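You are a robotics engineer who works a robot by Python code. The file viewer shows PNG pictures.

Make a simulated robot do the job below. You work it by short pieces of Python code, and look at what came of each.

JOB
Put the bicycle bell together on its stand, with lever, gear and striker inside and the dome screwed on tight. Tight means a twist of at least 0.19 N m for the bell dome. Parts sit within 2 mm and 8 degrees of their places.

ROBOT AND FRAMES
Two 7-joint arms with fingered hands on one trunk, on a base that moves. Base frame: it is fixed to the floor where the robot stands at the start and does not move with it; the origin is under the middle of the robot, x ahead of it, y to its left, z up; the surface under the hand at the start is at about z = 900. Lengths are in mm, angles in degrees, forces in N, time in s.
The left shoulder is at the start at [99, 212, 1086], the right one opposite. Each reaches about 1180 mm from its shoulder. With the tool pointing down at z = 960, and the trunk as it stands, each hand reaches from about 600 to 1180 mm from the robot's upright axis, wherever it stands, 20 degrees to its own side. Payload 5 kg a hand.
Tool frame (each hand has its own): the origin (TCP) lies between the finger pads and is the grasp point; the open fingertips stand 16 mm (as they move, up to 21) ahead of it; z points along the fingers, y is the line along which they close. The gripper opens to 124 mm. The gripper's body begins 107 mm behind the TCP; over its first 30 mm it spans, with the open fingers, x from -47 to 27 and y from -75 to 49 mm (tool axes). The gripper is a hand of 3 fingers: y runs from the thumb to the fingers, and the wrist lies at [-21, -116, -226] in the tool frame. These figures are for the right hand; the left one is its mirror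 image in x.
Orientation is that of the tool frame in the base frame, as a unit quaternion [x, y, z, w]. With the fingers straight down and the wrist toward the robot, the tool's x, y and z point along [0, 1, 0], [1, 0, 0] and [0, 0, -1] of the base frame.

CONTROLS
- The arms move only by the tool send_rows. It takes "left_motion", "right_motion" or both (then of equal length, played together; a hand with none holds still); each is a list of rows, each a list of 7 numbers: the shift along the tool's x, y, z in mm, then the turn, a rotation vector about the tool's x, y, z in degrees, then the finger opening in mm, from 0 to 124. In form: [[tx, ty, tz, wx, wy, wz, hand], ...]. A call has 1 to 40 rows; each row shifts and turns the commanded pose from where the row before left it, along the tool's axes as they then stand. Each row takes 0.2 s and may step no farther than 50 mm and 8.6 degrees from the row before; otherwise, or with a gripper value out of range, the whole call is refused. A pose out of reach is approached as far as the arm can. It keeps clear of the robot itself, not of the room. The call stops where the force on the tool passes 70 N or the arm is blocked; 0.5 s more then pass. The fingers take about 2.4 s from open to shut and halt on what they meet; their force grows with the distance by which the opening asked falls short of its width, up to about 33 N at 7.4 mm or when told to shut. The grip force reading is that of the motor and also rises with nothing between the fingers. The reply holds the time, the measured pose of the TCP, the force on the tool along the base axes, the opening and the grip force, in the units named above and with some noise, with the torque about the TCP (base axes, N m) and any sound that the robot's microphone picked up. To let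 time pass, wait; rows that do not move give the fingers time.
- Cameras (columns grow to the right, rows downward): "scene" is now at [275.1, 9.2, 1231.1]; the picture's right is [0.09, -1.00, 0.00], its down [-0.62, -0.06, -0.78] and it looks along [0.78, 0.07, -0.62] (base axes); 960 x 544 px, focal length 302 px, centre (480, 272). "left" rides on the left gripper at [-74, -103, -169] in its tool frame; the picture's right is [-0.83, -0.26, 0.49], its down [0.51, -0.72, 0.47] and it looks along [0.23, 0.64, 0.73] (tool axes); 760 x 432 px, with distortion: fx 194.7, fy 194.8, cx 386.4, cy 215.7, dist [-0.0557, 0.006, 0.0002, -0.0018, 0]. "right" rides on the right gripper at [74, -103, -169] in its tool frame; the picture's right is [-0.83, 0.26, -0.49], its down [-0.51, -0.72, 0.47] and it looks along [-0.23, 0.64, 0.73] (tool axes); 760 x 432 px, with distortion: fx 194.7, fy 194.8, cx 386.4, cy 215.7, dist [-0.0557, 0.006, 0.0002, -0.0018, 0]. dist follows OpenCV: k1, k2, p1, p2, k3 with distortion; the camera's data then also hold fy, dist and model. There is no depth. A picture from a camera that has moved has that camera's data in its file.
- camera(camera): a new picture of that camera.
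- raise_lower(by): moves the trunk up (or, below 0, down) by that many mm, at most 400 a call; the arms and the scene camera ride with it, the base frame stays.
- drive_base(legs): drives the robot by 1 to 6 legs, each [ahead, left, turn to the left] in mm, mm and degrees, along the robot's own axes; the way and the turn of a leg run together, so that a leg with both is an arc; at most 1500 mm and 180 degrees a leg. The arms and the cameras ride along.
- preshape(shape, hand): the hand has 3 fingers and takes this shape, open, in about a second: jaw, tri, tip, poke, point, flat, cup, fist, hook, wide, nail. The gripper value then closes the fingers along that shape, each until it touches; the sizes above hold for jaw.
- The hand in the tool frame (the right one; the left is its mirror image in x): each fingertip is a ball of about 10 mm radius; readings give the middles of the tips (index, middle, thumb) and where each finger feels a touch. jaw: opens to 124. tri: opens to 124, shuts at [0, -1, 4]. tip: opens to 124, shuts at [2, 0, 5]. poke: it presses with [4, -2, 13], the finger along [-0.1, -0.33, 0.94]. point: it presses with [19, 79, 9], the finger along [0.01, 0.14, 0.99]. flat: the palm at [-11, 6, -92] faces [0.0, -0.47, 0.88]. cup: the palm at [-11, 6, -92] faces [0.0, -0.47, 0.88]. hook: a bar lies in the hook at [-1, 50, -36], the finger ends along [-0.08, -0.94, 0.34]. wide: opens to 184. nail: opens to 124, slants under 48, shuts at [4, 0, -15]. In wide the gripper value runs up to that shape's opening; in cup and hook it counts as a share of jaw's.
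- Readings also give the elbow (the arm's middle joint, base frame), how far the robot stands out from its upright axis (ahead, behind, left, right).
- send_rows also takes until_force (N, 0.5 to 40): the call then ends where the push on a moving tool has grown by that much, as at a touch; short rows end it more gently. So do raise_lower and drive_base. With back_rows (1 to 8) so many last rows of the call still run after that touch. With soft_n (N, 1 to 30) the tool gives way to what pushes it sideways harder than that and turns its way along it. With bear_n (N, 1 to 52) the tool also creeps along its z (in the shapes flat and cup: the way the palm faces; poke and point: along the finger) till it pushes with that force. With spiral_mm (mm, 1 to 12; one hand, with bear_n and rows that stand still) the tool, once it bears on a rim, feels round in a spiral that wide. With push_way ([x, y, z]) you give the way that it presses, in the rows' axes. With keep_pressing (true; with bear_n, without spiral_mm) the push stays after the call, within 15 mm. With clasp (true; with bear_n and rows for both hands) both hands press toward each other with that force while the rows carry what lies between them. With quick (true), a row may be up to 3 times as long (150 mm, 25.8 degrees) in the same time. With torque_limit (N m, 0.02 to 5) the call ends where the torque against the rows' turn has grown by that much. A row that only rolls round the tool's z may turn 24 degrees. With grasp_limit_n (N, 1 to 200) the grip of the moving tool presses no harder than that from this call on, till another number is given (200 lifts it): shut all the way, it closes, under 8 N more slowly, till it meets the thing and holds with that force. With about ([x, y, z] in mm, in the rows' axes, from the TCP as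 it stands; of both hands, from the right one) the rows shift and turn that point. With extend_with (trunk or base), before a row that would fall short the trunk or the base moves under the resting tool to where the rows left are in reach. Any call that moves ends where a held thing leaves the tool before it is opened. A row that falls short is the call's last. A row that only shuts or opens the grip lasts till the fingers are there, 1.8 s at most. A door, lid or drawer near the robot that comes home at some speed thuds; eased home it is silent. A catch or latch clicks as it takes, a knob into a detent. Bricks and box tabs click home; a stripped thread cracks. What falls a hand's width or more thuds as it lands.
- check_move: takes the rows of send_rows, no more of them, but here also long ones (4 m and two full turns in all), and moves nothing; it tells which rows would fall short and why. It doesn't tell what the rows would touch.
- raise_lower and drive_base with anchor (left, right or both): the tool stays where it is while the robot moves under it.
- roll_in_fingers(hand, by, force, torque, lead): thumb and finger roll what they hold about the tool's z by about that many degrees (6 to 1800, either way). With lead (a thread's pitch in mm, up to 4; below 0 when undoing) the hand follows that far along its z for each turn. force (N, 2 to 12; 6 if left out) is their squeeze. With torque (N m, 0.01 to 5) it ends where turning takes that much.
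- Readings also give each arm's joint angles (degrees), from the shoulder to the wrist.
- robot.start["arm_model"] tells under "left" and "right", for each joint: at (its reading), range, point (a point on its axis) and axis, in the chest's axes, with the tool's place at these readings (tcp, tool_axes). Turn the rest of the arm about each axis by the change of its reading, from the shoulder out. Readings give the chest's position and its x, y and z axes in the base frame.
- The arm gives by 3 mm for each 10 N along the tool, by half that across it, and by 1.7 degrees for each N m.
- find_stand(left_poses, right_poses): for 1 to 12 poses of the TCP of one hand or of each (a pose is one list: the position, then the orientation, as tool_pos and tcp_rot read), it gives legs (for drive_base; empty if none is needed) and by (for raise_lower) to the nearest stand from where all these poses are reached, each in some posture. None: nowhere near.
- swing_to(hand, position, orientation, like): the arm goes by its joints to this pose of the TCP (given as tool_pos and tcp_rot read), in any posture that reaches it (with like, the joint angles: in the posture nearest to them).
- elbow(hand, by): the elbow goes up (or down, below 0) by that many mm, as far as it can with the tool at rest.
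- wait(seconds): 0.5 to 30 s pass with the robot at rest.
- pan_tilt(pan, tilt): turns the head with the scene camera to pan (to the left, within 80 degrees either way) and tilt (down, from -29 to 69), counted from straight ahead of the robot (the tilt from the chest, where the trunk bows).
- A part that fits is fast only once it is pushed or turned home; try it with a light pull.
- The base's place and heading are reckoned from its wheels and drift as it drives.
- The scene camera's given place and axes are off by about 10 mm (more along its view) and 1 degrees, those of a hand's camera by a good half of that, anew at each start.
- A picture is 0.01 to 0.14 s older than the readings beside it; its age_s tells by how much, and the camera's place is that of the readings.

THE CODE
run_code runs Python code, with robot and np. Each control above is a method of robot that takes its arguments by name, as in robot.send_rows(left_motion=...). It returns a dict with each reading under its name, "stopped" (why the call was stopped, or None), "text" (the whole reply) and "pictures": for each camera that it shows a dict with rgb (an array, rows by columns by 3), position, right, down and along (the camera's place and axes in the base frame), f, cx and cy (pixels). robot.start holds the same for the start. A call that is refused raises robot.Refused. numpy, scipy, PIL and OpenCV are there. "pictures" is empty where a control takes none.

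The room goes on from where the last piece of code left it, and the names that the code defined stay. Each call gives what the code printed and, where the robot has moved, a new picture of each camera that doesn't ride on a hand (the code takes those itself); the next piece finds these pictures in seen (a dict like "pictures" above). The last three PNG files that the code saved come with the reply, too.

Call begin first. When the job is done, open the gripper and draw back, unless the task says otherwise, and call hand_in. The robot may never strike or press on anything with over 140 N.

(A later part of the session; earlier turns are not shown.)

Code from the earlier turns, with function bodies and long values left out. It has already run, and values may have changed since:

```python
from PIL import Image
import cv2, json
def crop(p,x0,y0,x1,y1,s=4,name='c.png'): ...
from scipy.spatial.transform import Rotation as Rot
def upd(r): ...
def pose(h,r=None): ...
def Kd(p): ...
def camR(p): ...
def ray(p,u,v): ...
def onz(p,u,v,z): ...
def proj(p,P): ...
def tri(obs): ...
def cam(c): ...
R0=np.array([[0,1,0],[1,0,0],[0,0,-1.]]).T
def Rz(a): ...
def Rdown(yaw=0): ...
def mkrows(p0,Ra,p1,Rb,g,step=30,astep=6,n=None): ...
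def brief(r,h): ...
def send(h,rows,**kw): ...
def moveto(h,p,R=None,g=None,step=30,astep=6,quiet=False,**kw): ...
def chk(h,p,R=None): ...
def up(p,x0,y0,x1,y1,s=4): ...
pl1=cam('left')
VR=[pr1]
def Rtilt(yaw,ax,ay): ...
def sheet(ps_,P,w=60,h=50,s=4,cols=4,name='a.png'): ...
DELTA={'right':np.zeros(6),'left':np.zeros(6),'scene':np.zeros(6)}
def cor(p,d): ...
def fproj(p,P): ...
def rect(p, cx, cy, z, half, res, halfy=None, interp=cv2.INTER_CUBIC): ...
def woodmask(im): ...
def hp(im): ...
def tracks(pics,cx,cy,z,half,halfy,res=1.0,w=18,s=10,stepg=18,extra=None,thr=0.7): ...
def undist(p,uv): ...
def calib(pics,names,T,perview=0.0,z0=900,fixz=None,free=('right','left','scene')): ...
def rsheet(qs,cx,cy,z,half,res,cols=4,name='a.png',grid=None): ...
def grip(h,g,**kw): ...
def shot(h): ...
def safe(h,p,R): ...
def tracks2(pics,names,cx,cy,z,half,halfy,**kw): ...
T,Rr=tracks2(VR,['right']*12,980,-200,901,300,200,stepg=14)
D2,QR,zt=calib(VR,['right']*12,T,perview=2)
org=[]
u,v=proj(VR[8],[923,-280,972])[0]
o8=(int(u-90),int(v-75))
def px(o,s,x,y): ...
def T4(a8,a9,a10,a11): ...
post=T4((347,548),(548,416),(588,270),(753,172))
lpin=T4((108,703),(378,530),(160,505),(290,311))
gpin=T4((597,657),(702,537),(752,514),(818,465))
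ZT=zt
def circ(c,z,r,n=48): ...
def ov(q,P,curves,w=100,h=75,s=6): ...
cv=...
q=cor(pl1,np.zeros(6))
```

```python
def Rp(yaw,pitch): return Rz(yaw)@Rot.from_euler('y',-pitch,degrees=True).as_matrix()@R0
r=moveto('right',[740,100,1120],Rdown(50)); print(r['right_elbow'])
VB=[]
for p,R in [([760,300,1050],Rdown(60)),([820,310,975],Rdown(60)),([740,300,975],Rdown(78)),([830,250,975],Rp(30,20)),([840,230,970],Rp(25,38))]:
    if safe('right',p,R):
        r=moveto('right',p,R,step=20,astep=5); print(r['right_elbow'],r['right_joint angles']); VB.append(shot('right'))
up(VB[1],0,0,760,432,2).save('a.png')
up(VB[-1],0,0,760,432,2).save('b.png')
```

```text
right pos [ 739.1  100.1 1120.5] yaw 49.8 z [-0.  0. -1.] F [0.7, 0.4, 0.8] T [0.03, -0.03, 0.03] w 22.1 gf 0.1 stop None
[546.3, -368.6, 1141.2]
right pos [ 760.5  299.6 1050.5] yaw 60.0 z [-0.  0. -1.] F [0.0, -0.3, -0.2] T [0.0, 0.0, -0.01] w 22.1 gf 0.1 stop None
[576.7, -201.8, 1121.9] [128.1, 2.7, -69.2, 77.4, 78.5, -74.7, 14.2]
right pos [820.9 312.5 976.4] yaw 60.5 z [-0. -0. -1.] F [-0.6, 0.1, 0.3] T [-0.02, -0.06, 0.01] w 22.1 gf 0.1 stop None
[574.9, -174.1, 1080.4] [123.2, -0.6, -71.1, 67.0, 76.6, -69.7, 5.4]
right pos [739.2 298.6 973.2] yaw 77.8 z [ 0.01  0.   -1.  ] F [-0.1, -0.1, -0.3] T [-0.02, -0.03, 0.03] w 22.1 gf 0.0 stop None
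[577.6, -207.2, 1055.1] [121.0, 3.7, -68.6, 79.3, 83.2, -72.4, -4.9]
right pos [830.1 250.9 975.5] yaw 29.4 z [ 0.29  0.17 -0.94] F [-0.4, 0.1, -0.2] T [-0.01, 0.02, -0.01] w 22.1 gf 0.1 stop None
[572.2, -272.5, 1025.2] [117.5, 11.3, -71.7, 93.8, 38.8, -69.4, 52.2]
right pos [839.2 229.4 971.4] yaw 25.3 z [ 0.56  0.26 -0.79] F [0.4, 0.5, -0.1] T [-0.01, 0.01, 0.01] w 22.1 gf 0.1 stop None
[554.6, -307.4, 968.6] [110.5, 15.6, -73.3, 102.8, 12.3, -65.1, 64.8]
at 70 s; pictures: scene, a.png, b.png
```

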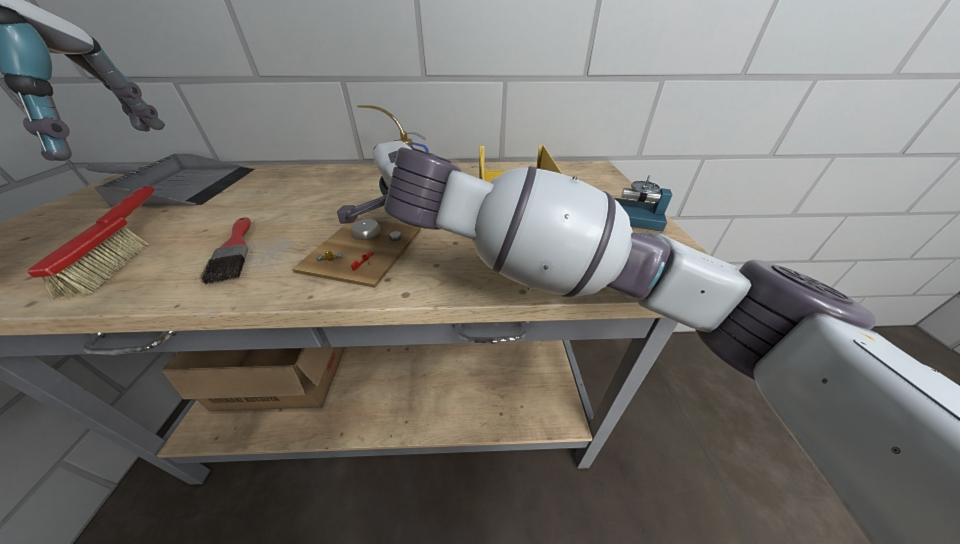

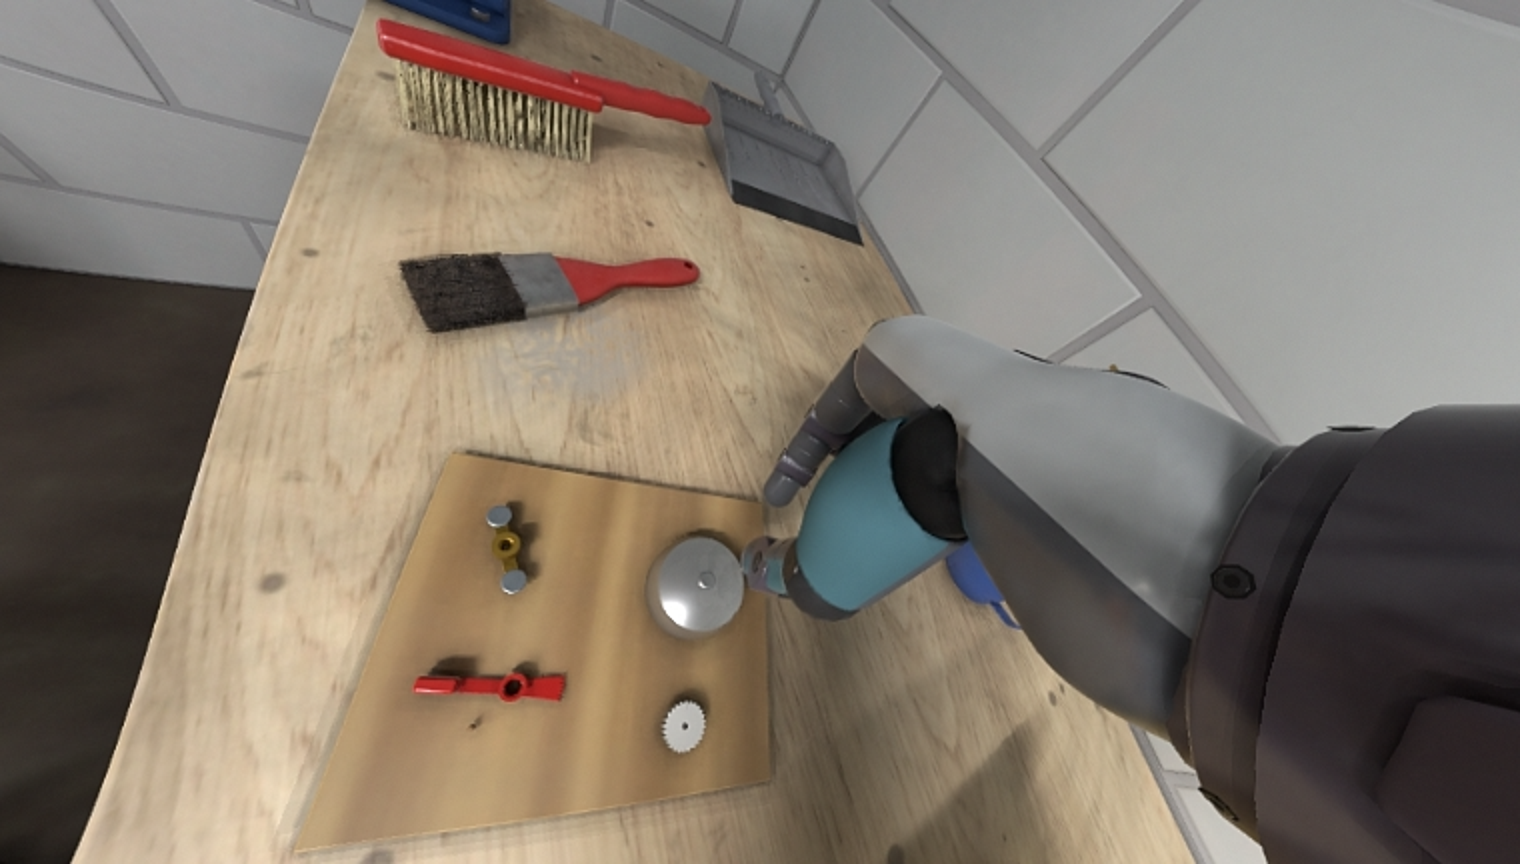

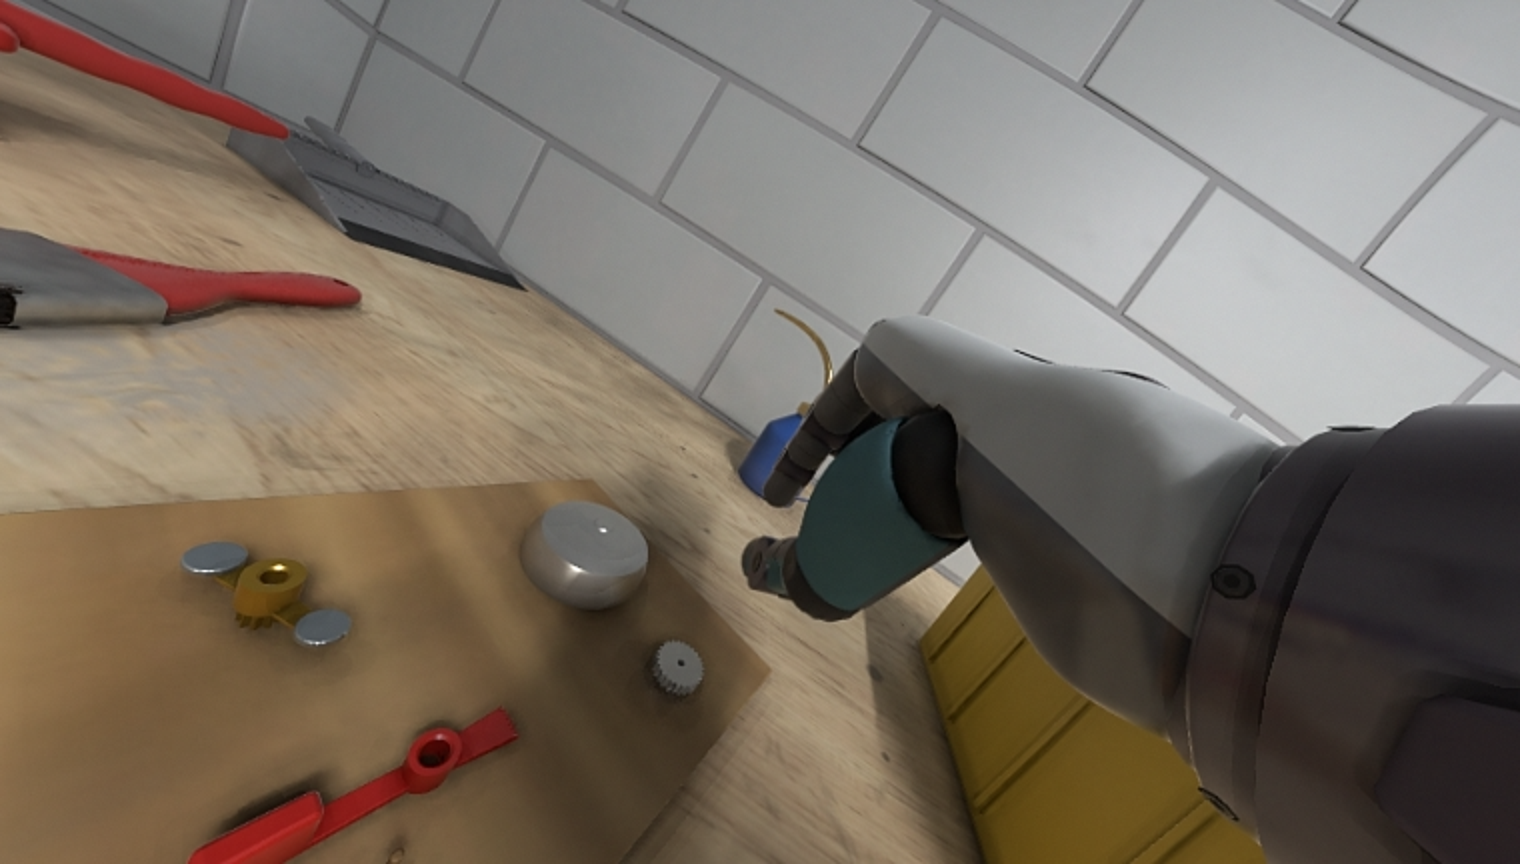

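```python
p,R=[800,205,972],Rp(28,36)
if safe('right',p,R):
    r=moveto('right',p,R,step=20,astep=5); print(r['right_elbow']); VB.append(shot('right'))
def noboard(P): return ~((P[...,0]>625)&(P[...,0]<860)&(P[...,1]>165)&(P[...,1]<385))
TB,Rr=tracks2(VB,['right']*len(VB),800,300,ZT,230,300,stepg=14,extra=noboard)
print(len(TB),np.bincount([k for t in TB for k,_ in t]))
_,QB,_=calib(VB,['right']*len(VB),TB,perview=2,fixz=ZT,free=())
up(VB[-1],40,220,360,432,5).save('a.png')
up(VB[-2],60,230,380,432,5).save('b.png')
rsheet(QB,750,280,912,100,0.33,cols=3,name='c.png',grid=20)
```

```text
right pos [800.6 205.7 970.5] yaw 27.5 z [ 0.52  0.28 -0.81] F [-0.1, 0.6, -0.5] T [0.01, 0.03, -0.01] w 22.1 gf 0.1 stop None
[544.7, -342.0, 968.3]
265 [128 149  79 211 222 222]
z 900.0 med err 0.055037448947953566 [0.05, 0.06, 0.05, 0.06, 0.05, 0.06]
[[-0.11  0.52  0.32  0.02 -0.02 -0.09]
 [ 0.66  0.96 -0.38 -0.02  0.05  0.07]
 [ 0.52 -0.55  0.73 -0.02  0.08  0.01]
 [ 0.03 -0.6  -0.19 -0.04 -0.09  0.01]
 [-0.81 -0.   -0.16  0.01 -0.01 -0.03]
 [ 0.24  0.11 -0.77 -0.05 -0.1  -0.04]]
at 71 s; pictures: scene, a.png, b.png, c.png
```

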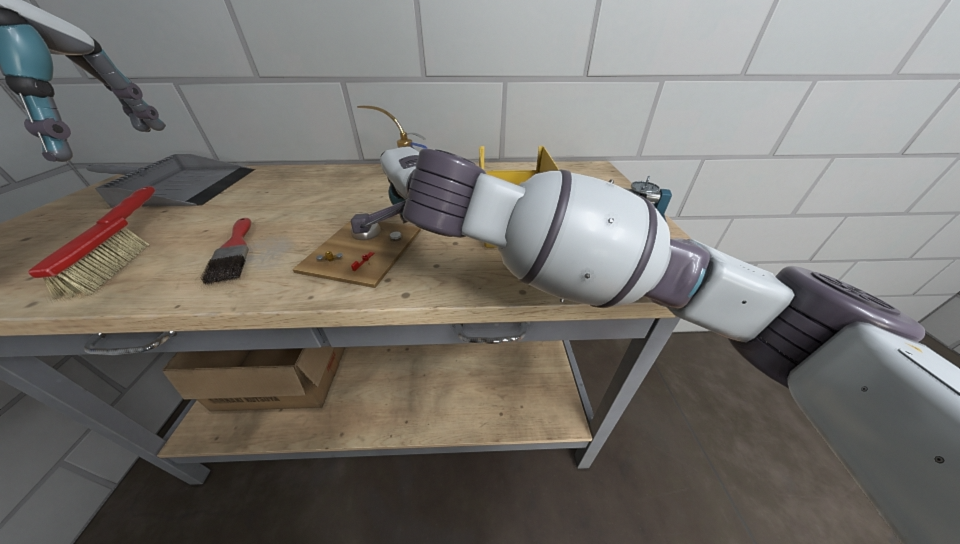

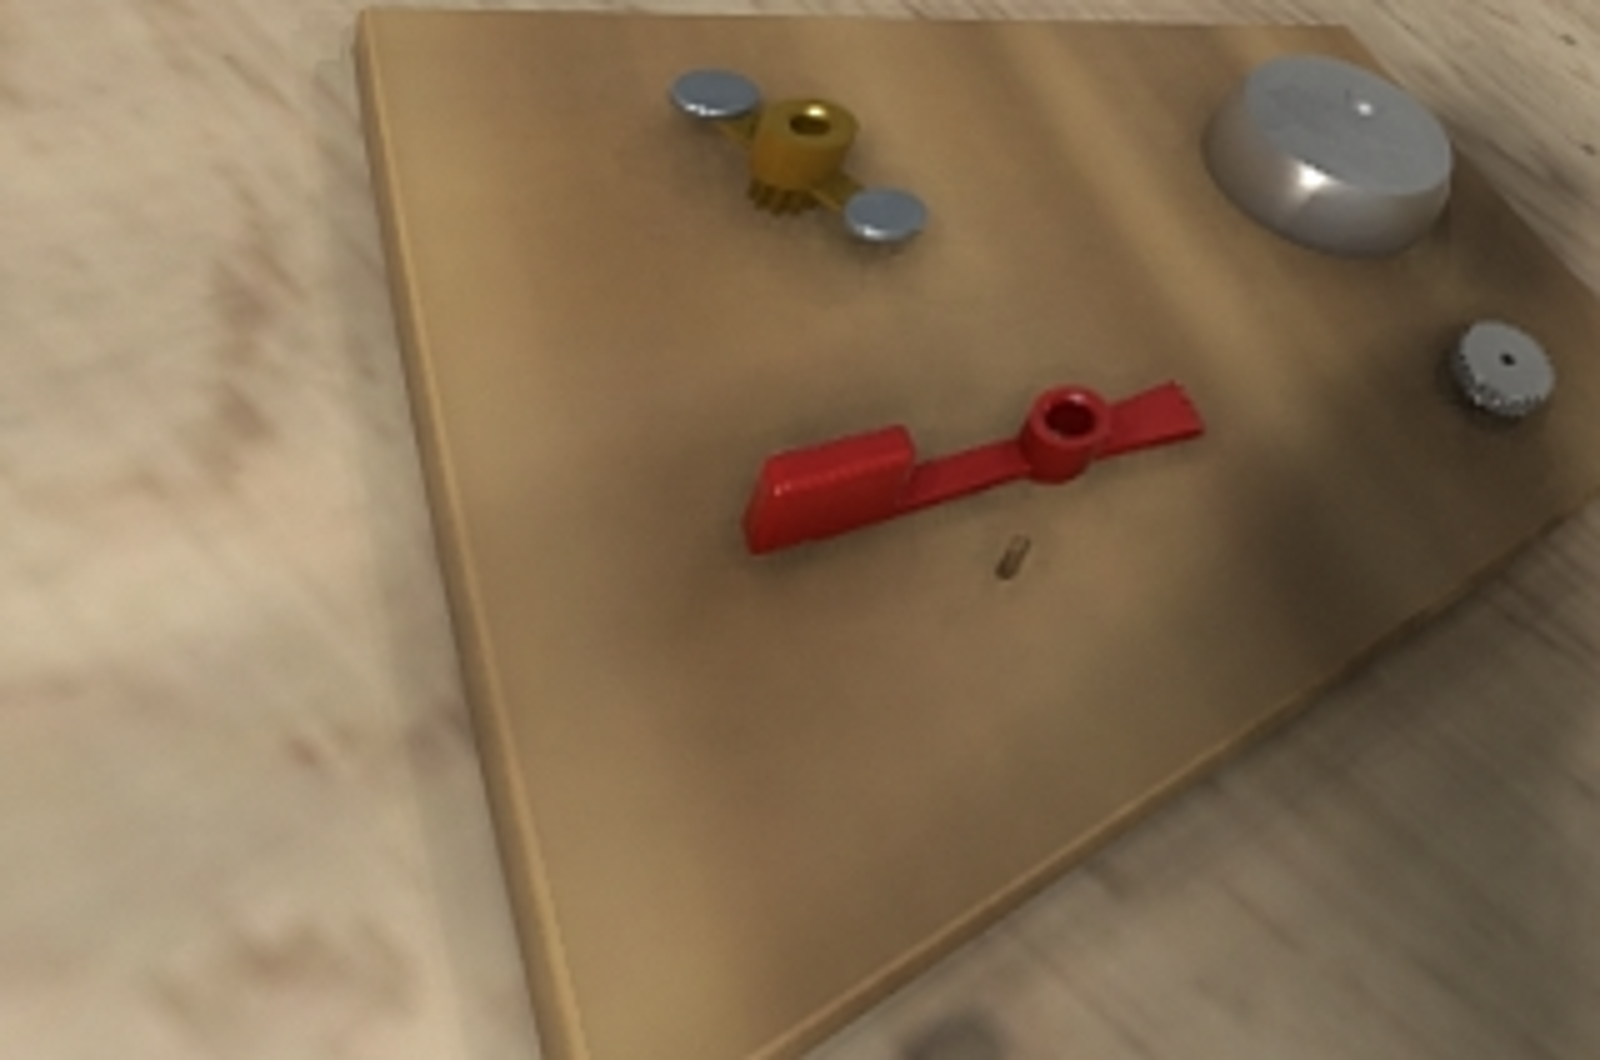

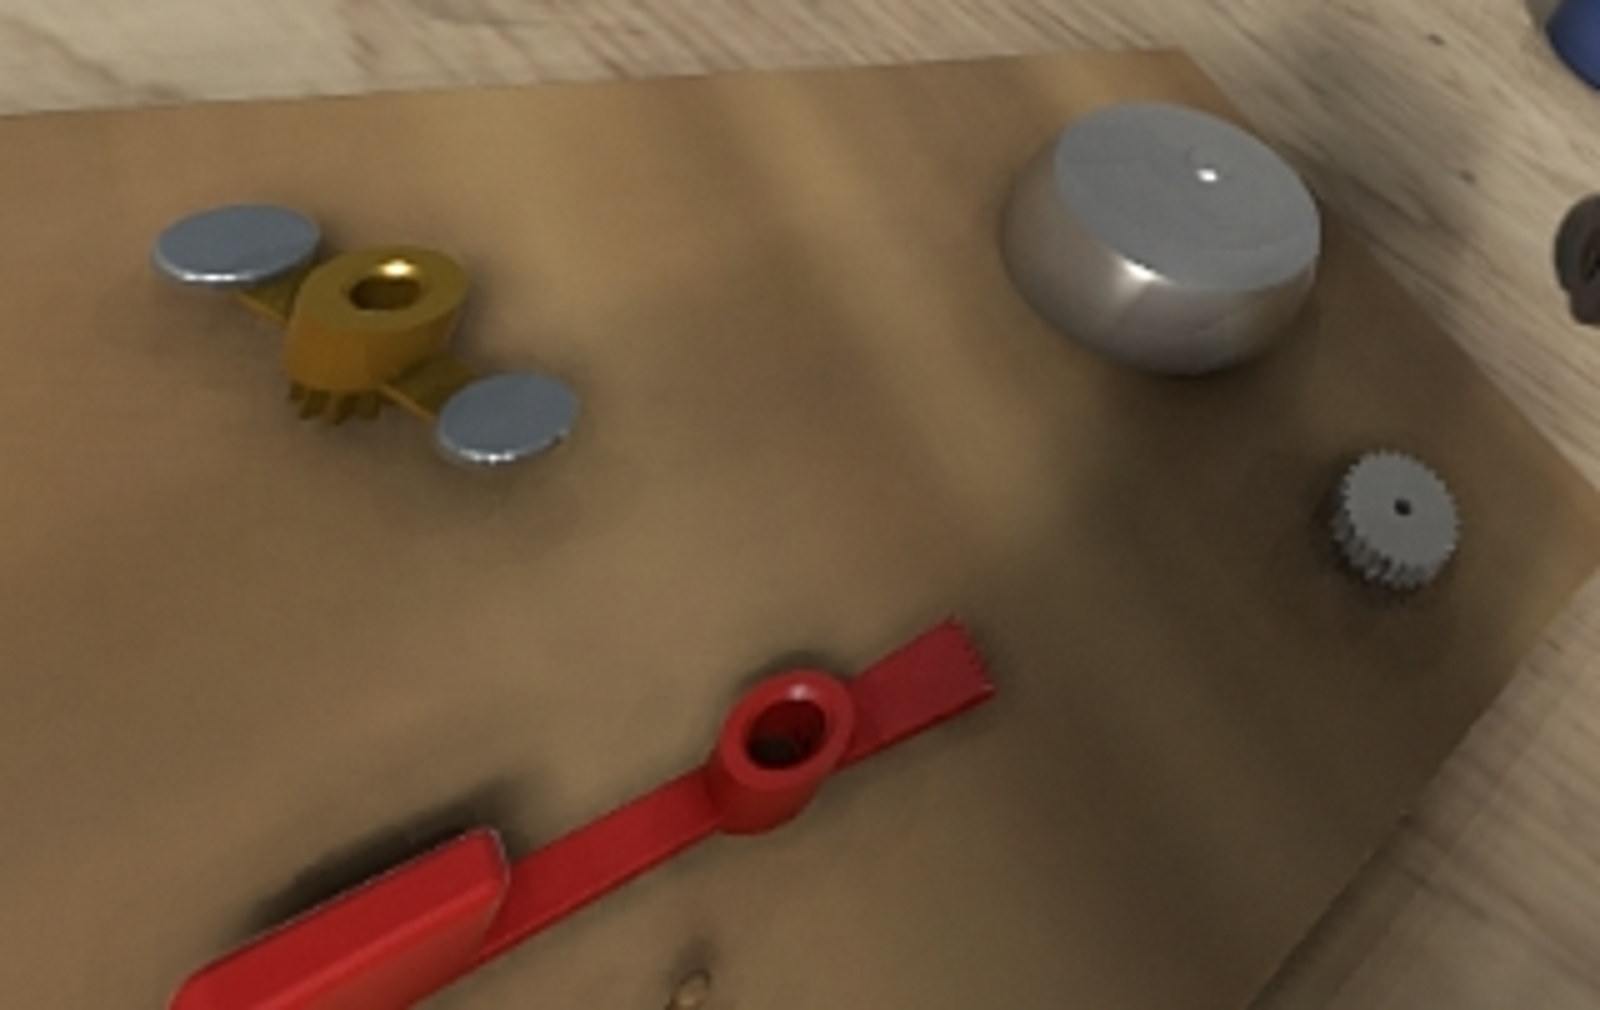

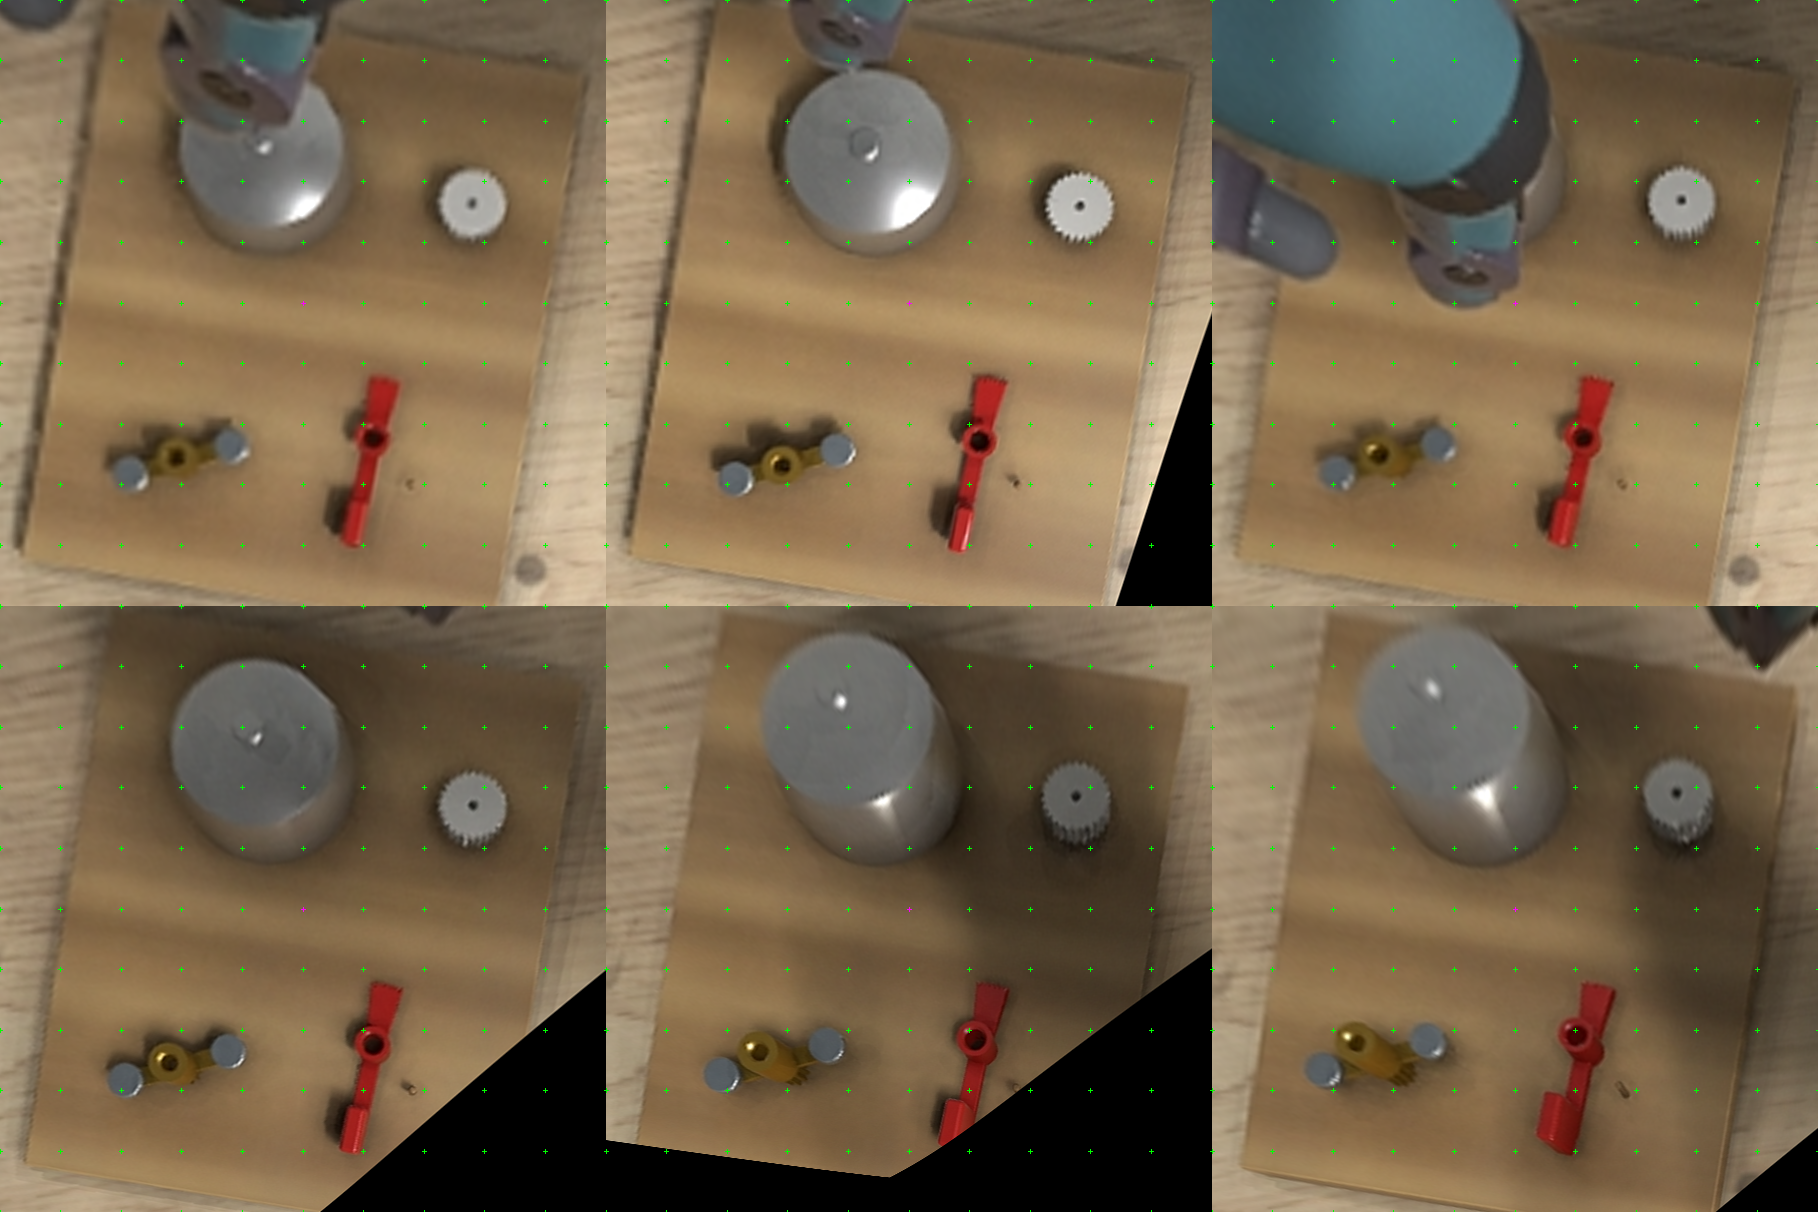

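```python
def sheet_tri(qs,pts,cx,cy,z,half,res,cols):
    n=int(round(2*half/res));obs=[]
    for (x,y) in pts:
        k=int(y//n)*cols+int(x//n); P=np.array([cx+half-(y%n+.5)*res,cy+half-(x%n+.5)*res,z])
        obs.append((qs[k],)+tuple(fproj(qs[k],P)))
    X,e=tri(obs); return X,np.abs(e).max()
f=lambda pts: sheet_tri(QB,pts,750,280,912,100,0.33,3)
for n,pts in dict(gear=[(472,203),(1080,206),(1681,200),(473,805),(1076,796),(1676,793)],
  hub=[(373,438),(979,441),(1583,438),(373,1044),(975,1038),(1576,1035)],
  st=[(176,456),(782,464),(1377,452),(168,1061),(759,1049),(1353,1040)],
  w1=[(231,445),(838,449),(1438,442),(228,1050),(826,1044),(1428,1041)],
  w2=[(130,472),(736,478),(1336,471),(125,1079),(721,1074),(1323,1070)],
  tooth=[(384,378),(991,378),(1598,378),(388,985),(994,985),(1600,985)],
  dome=[(864,144),(251,733),(835,697),(1427,685)],
  peg=[(410,484),(1014,482),(1621,483),(408,1087),(1620,1086)],
  corner=[(582,75),(1188,73),(1795,74),(1186,686),(1793,686)],
  corner2=[(25,555),(631,556),(28,1162),(1242,1164)]).items():
    print(n,*f(pts))
```

```text
gear [779.86 224.59 918.7 ] 0.28601860948083413
hub [704.26 256.56 917.58] 0.8597343744932289
st [697.33 318.61 925.53] 0.8827518465552373
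w1 [701.87 302.37 919.04] 0.6914758661686733
w2 [692.65 334.95 919.27] 0.8427298439748654
tooth [725.37 252.45 910.88] 0.8535418436825921
dome [794.41 291.86 931.  ] 0.7553432441264931
peg [690.61 244.91 912.81] 0.9136060373113537
corner [826.37 187.6  910.2 ] 0.4612798637924129
corner2 [666.4  372.11 910.36] 0.4330897877506459
at 71 s; pictures: none, as the robot has not moved
```

```python
gear=np.array([779.86,224.59,918.7]);hub=np.array([704.26,256.56,917.6]);st=np.array([697.33,318.61,925.5]);dome=np.array([794.4,291.9,931.])
ims=[]
ims.append([ov(QB[k],gear-[0,0,4],[circ(gear,918.7,11),circ(gear,912.5,11),circ(gear,918.7,1.5)],25,25,9) for k in (1,3,4,5)])
ims.append([ov(QB[k],hub-[0,0,4],[circ(hub,917.6,5.5),circ(hub,909.5,5.5),circ(hub,917.6,3.3)],25,25,9) for k in (1,3,4,5)])
ims.append([ov(QB[k],st-[0,0,6],[circ(st,925.5,6),circ(st,915.5,6),circ(st,925.5,2.8),circ(st,909.5,4)],25,25,9) for k in (1,3,4,5)])
Image.fromarray(np.vstack([np.hstack(a) for a in ims])).save('a.png')
Image.fromarray(np.hstack([ov(QB[k],dome-[0,0,10],[circ(dome,926,25.5),circ(dome,909.5,29),circ(dome,931,4)],45,45,6) for k in (1,4,5)])).save('b.png')
```

```text
at 71 s; pictures: a.png, b.png
```

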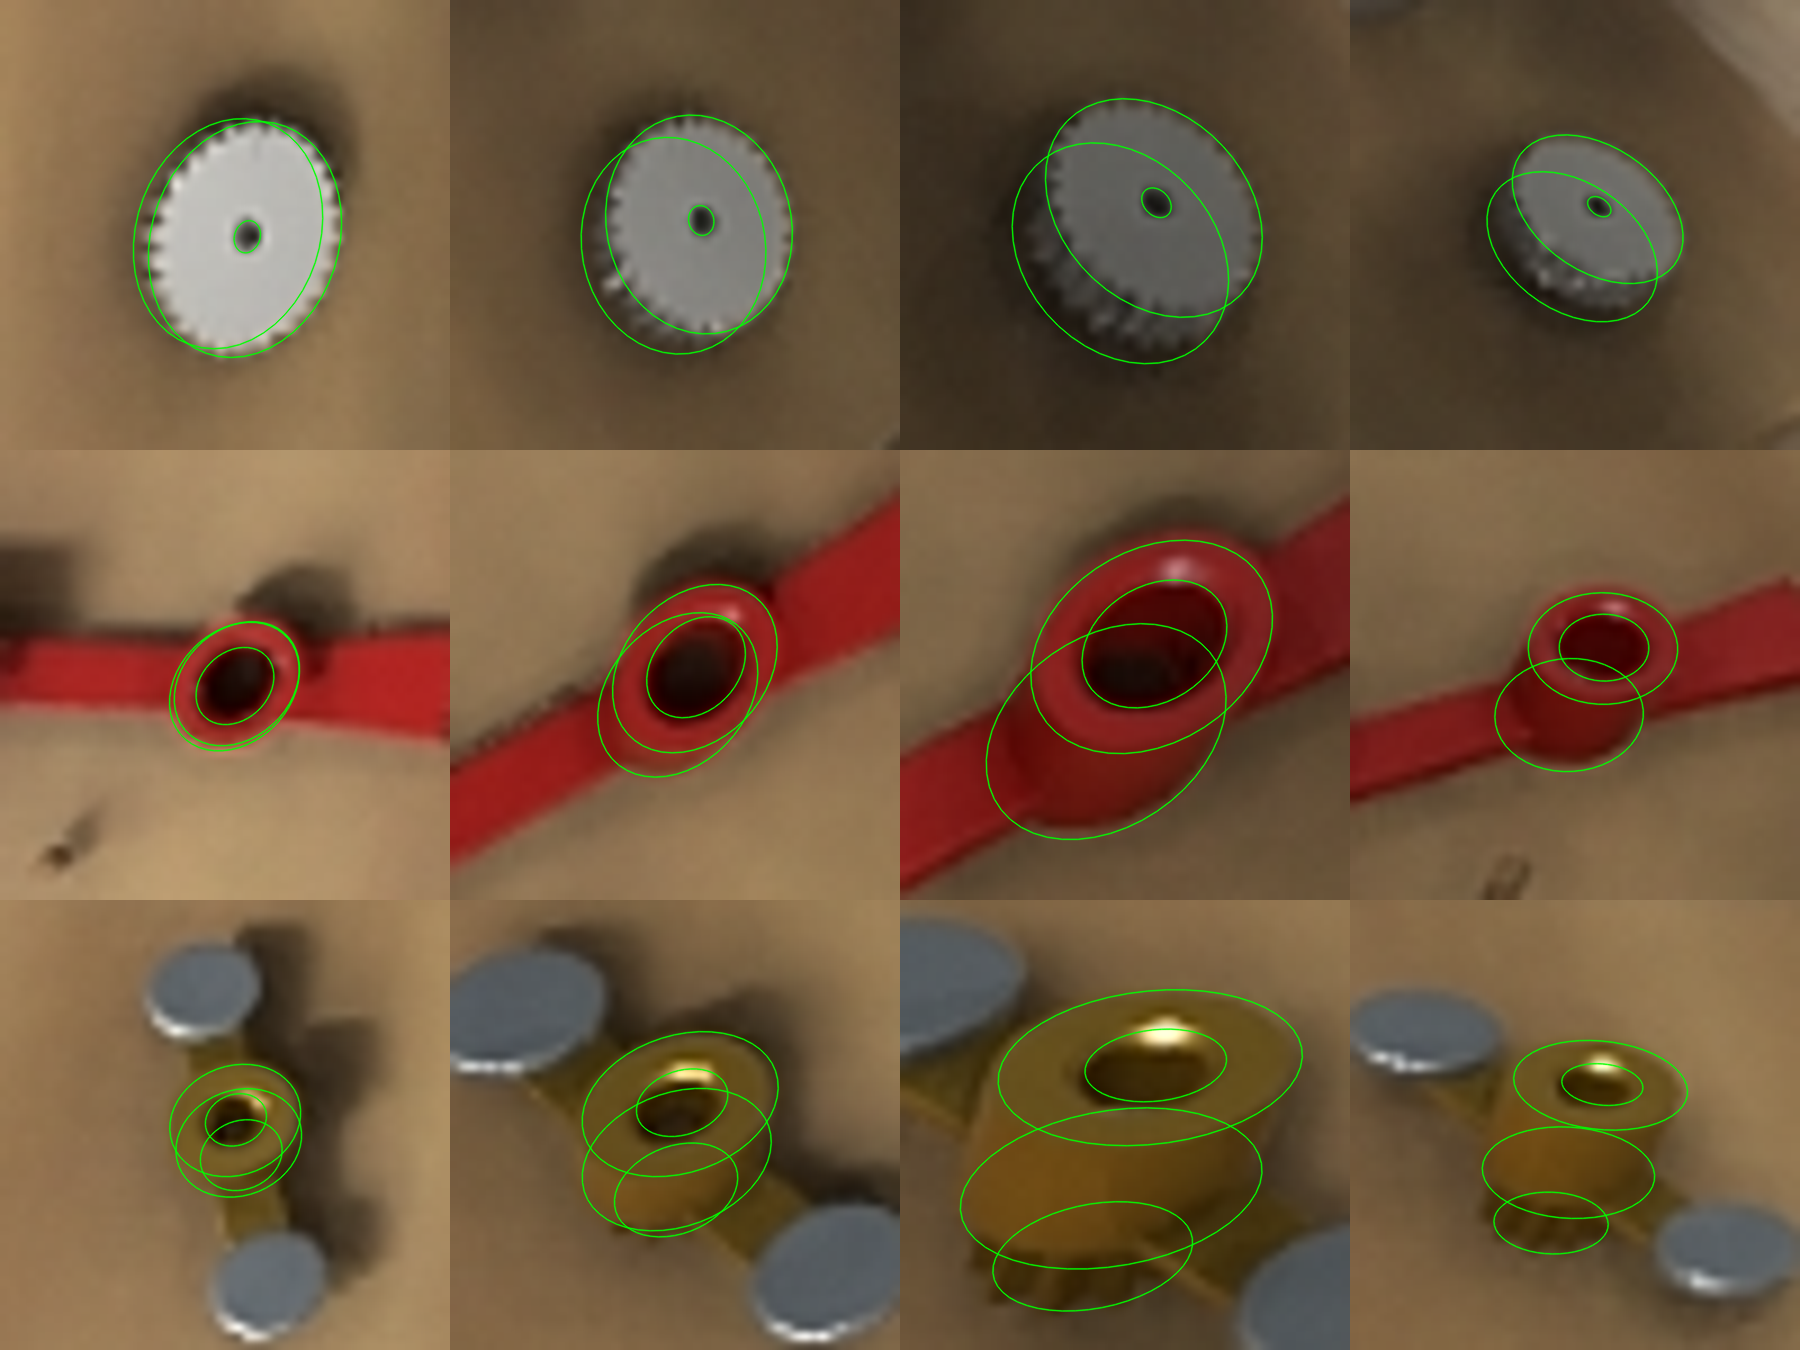

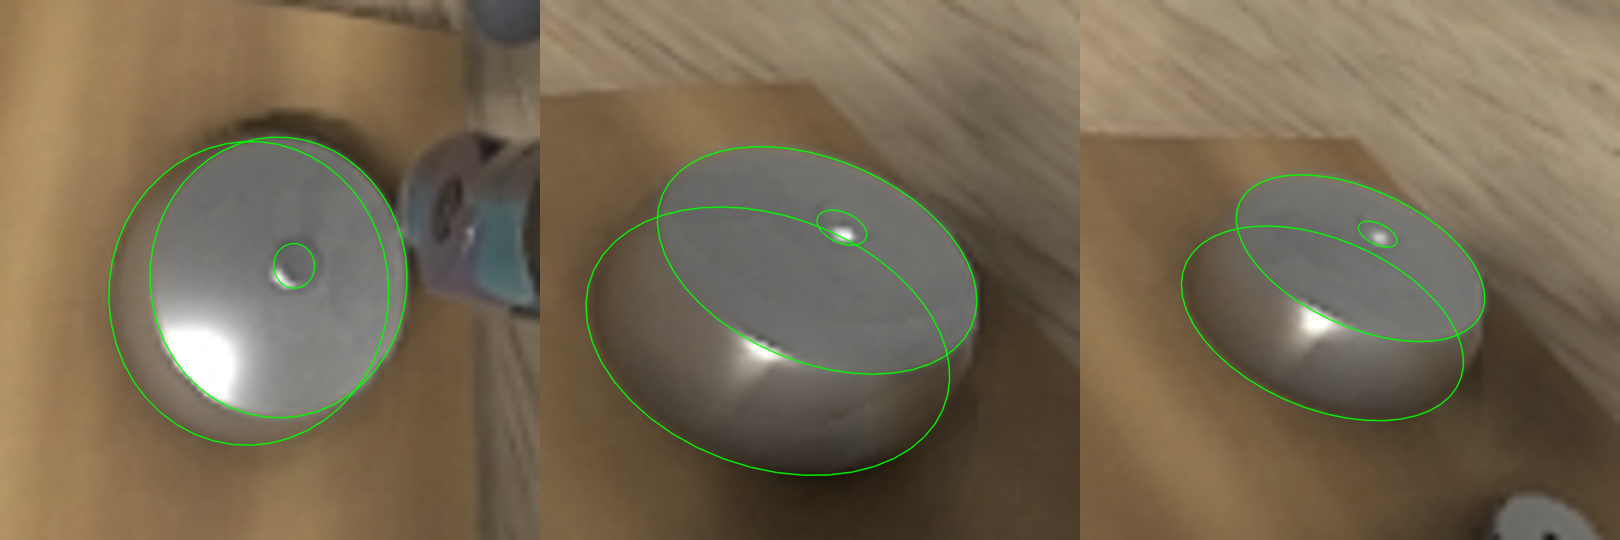

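```python
moveto('right',[790,190,1100],Rp(28,20))
r=moveto('right',[800,-350,1130],Rp(10,20)); print(r['right_elbow'])
for p,y in [([675,262,925],78),([675,262,925],50),([899,-246,990],22.5),([920,-295,990],-15),([923,-281,1000],-60),([780,225,925],0),([697,318,930],15)]:
    print(p,y); 
    p0,Ra=pose('left')
    rows=mkrows(p0,Ra,p,Rdown(y),124,n=4)
    print(robot.check_move(left_motion=rows)['text'])
```

```text
right pos [ 789.8  189.5 1101.4] yaw 28.4 z [ 0.3   0.16 -0.94] F [0.5, 0.7, -0.6] T [0.01, 0.04, 0.01] w 22.1 gf 0.0 stop None
right pos [ 799.  -349.3 1128.7] yaw 10.1 z [ 0.34  0.06 -0.94] F [0.2, 0.3, 0.7] T [-0.01, 0.0, -0.01] w 22.1 gf 0.2 stop None
[318.9, -641.1, 1080.3]
[675, 262, 925] 78
every row is in reach
left fingertips at the last pose, as now bent (base frame): [[699.0, 331.0, 921.0], [674.0, 337.0, 920.0], [661.0, 192.0, 923.0]]
[675, 262, 925] 50
every row is in reach
left fingertips at the last pose, as now bent (base frame): [[728.0, 312.0, 921.0], [709.0, 328.0, 920.0], [629.0, 207.0, 923.0]]
[899, -246, 990] 22.5
every row is in reach
left fingertips at the last pose, as now bent (base frame): [[970.0, -225.0, 985.0], [962.0, -202.0, 984.0], [835.0, -272.0, 987.0]]
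[920, -295, 990] -15
every row is in reach
left fingertips at the last pose, as now bent (base frame): [[989.0, -320.0, 985.0], [997.0, -296.0, 984.0], [853.0, -275.0, 987.0]]
[923, -281, 1000] -60
every row is in reach
left fingertips at the last pose, as now bent (base frame): [[954.0, -345.0, 995.0], [976.0, -333.0, 994.0], [889.0, -217.0, 997.0]]
[780, 225, 925] 0
every row is in reach
left fingertips at the last pose, as now bent (base frame): [[851.0, 218.0, 921.0], [852.0, 243.0, 920.0], [708.0, 226.0, 923.0]]
[697, 318, 930] 15
every row is in reach
left fingertips at the last pose, as now bent (base frame): [[768.0, 329.0, 926.0], [762.0, 353.0, 925.0], [628.0, 300.0, 928.0]]
at 77 s; pictures: scene
```

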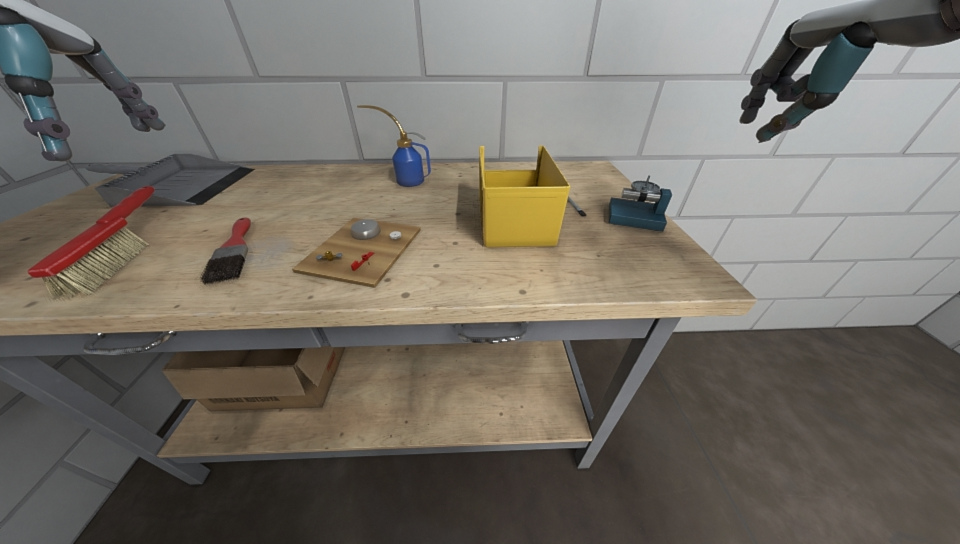

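```python
r=upd(robot.preshape(shape='tip',hand='left')); r=grip('left',22); print(r['left_fingertips'])
VL=[]
for p,R in [([760,400,1040],Rdown(0)),([800,360,975],Rdown(-30)),([780,300,1000],Rdown(-60)),([830,400,985],Rp(0,30)),([800,380,990],Rtilt(0,-20,0)),([760,330,1000],Rtilt(20,15,0)),([720,340,985],Rdown(45)),([690,300,985],Rdown(78))]:
    if safe('left',p,R):
        r=moveto('left',p,R,step=25,astep=6); print(r['left_elbow'],r['left_joint angles']); VL.append(shot('left'))
up(VL[-1],0,0,760,432,2).save('a.png')
```

```text
[[-1.7, 19.2, 5.0], [13.6, -3.9, -57.7], [1.1, -21.1, 4.1]]
left pos [ 759.6  401.8 1039.4] yaw 0.3 z [-0. -0. -1.] F [-1.2, 0.1, -1.1] T [0.02, 0.0, -0.01] w 19.8 gf 0.0 stop None
[337.9, 622.8, 1019.8] [103.5, 61.7, -37.1, 106.1, 65.8, -93.8, 31.5]
left pos [800.3 358.7 974.6] yaw -30.3 z [-0. -0. -1.] F [0.5, -0.3, 1.0] T [-0.02, 0.0, -0.01] w 19.8 gf 0.1 stop None
[360.9, 599.5, 983.9] [99.4, 56.9, -37.9, 97.2, 77.7, -83.2, 0.1]
left pos [ 778.9  300.8 1000.8] yaw -59.9 z [ 0.01  0.01 -1.  ] F [-0.5, -0.3, 0.4] T [0.02, 0.02, 0.03] w 19.8 gf 0.1 stop None
[404.3, 571.5, 985.7] [102.5, 51.0, -36.7, 93.4, 91.3, -90.5, -24.2]
left pos [830.4 399.5 983.6] yaw 0.5 z [ 0.49 -0.01 -0.87] F [-0.1, 0.7, -0.1] T [-0.01, 0.01, -0.01] w 19.8 gf 0.1 stop None
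[271.8, 634.4, 944.0] [78.7, 64.2, -26.5, 113.9, 40.2, -59.3, 39.4]
left pos [801.1 380.5 990.7] yaw -0.1 z [-0.01 -0.34 -0.94] F [0.1, -0.1, -0.1] T [-0.02, 0.0, 0.0] w 19.8 gf 0.2 stop None
[332.6, 611.3, 962.9] [91.0, 58.5, -27.2, 98.9, 74.0, -81.8, 32.4]
left pos [759.6 329.3 999.4] yaw 19.5 z [ 0.    0.26 -0.97] F [0.1, 0.9, -0.8] T [0.04, -0.02, 0.02] w 19.8 gf 0.0 stop None
[412.3, 567.7, 1007.7] [107.9, 51.3, -50.0, 114.3, 40.8, -112.4, 52.5]
left pos [719.4 341.4 984.9] yaw 45.0 z [ 0.  0. -1.] F [-0.4, 0.1, 0.1] T [-0.03, -0.05, -0.02] w 19.8 gf 0.0 stop None
[371.8, 605.8, 1061.0] [116.9, 59.1, -62.6, 117.1, 55.0, -113.1, 87.7]
left pos [689.8 299.2 984.7] yaw 78.1 z [ 0. -0. -1.] F [-0.2, 0.1, 0.4] T [0.01, 0.02, -0.04] w 19.8 gf 0.1 stop None
[399.7, 561.1, 1215.2] [151.0, 50.9, -104.7, 114.3, 80.0, -115.3, 133.8]
at 100 s; pictures: scene, a.png
```

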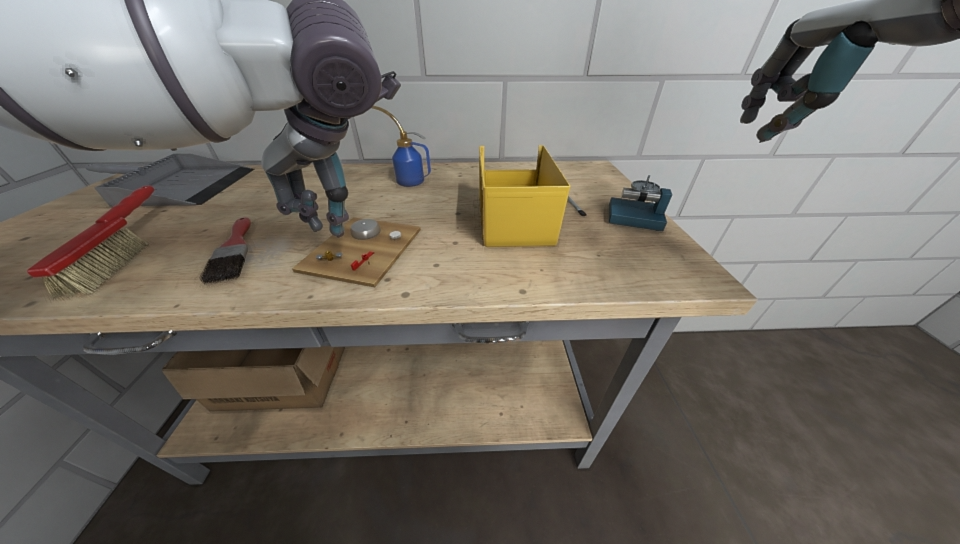

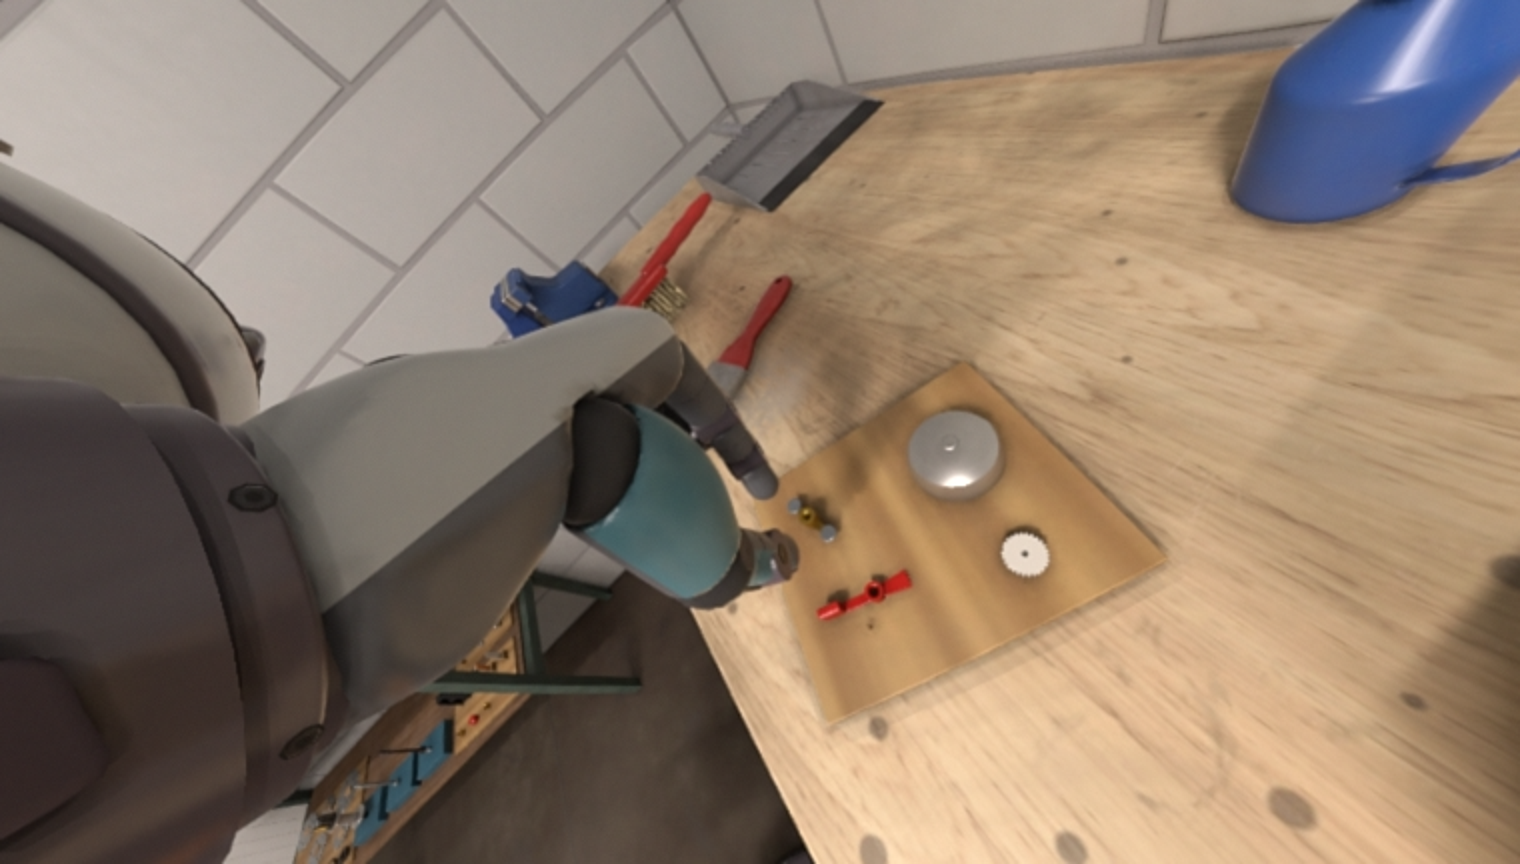

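```python
TL,Rr=tracks2(VL,['left']*len(VL),820,250,ZT,250,300,stepg=14,extra=noboard,s=14)
print(len(TL),np.bincount([k for t in TL for k,_ in t]))
D3,QL,ztl=calib(VL,['left']*len(VL),TL,perview=2)
DELTA['left']=D3['left']
for q in QL: print(onz(q,*fproj(q,gear),gear[2]),end=' ')
rsheet(QL,750,260,918,70,0.33,cols=4,name='a.png',grid=10)
```

```text
415 [278 232 208 254 255 256 316 284]
z 901.8305772822865 med err 0.07481407159366987 [0.05, 0.09, 0.11, 0.08, 0.06, 0.07, 0.09, 0.07]
left [-0.08  0.05  4.74  0.04  0.14 -0.08]
[[-0.06  0.96  0.03  0.02  0.09  0.04]
 [ 0.81 -1.09  0.39  0.11  0.03 -0.15]
 [-0.02  0.34 -0.22  0.17 -0.04  0.04]
 [-0.57  0.17  0.03 -0.06 -0.03 -0.08]
 [ 0.17 -0.3   0.55  0.09 -0.04 -0.01]
 [-0.27 -0.19 -1.11 -0.06  0.01 -0.03]
 [-0.34  0.09 -0.26 -0.08 -0.03  0.04]
 [ 0.52 -0.09  0.24 -0.12  0.02  0.1 ]]
[779.86 224.59 918.7 ] [779.86 224.59 918.7 ] [779.86 224.59 918.7 ] [779.86 224.59 918.7 ] [779.86 224.59 918.7 ] [779.86 224.59 918.7 ] [779.86 224.59 918.7 ] [779.86 224.59 918.7 ]
at 100 s; pictures: a.png
```

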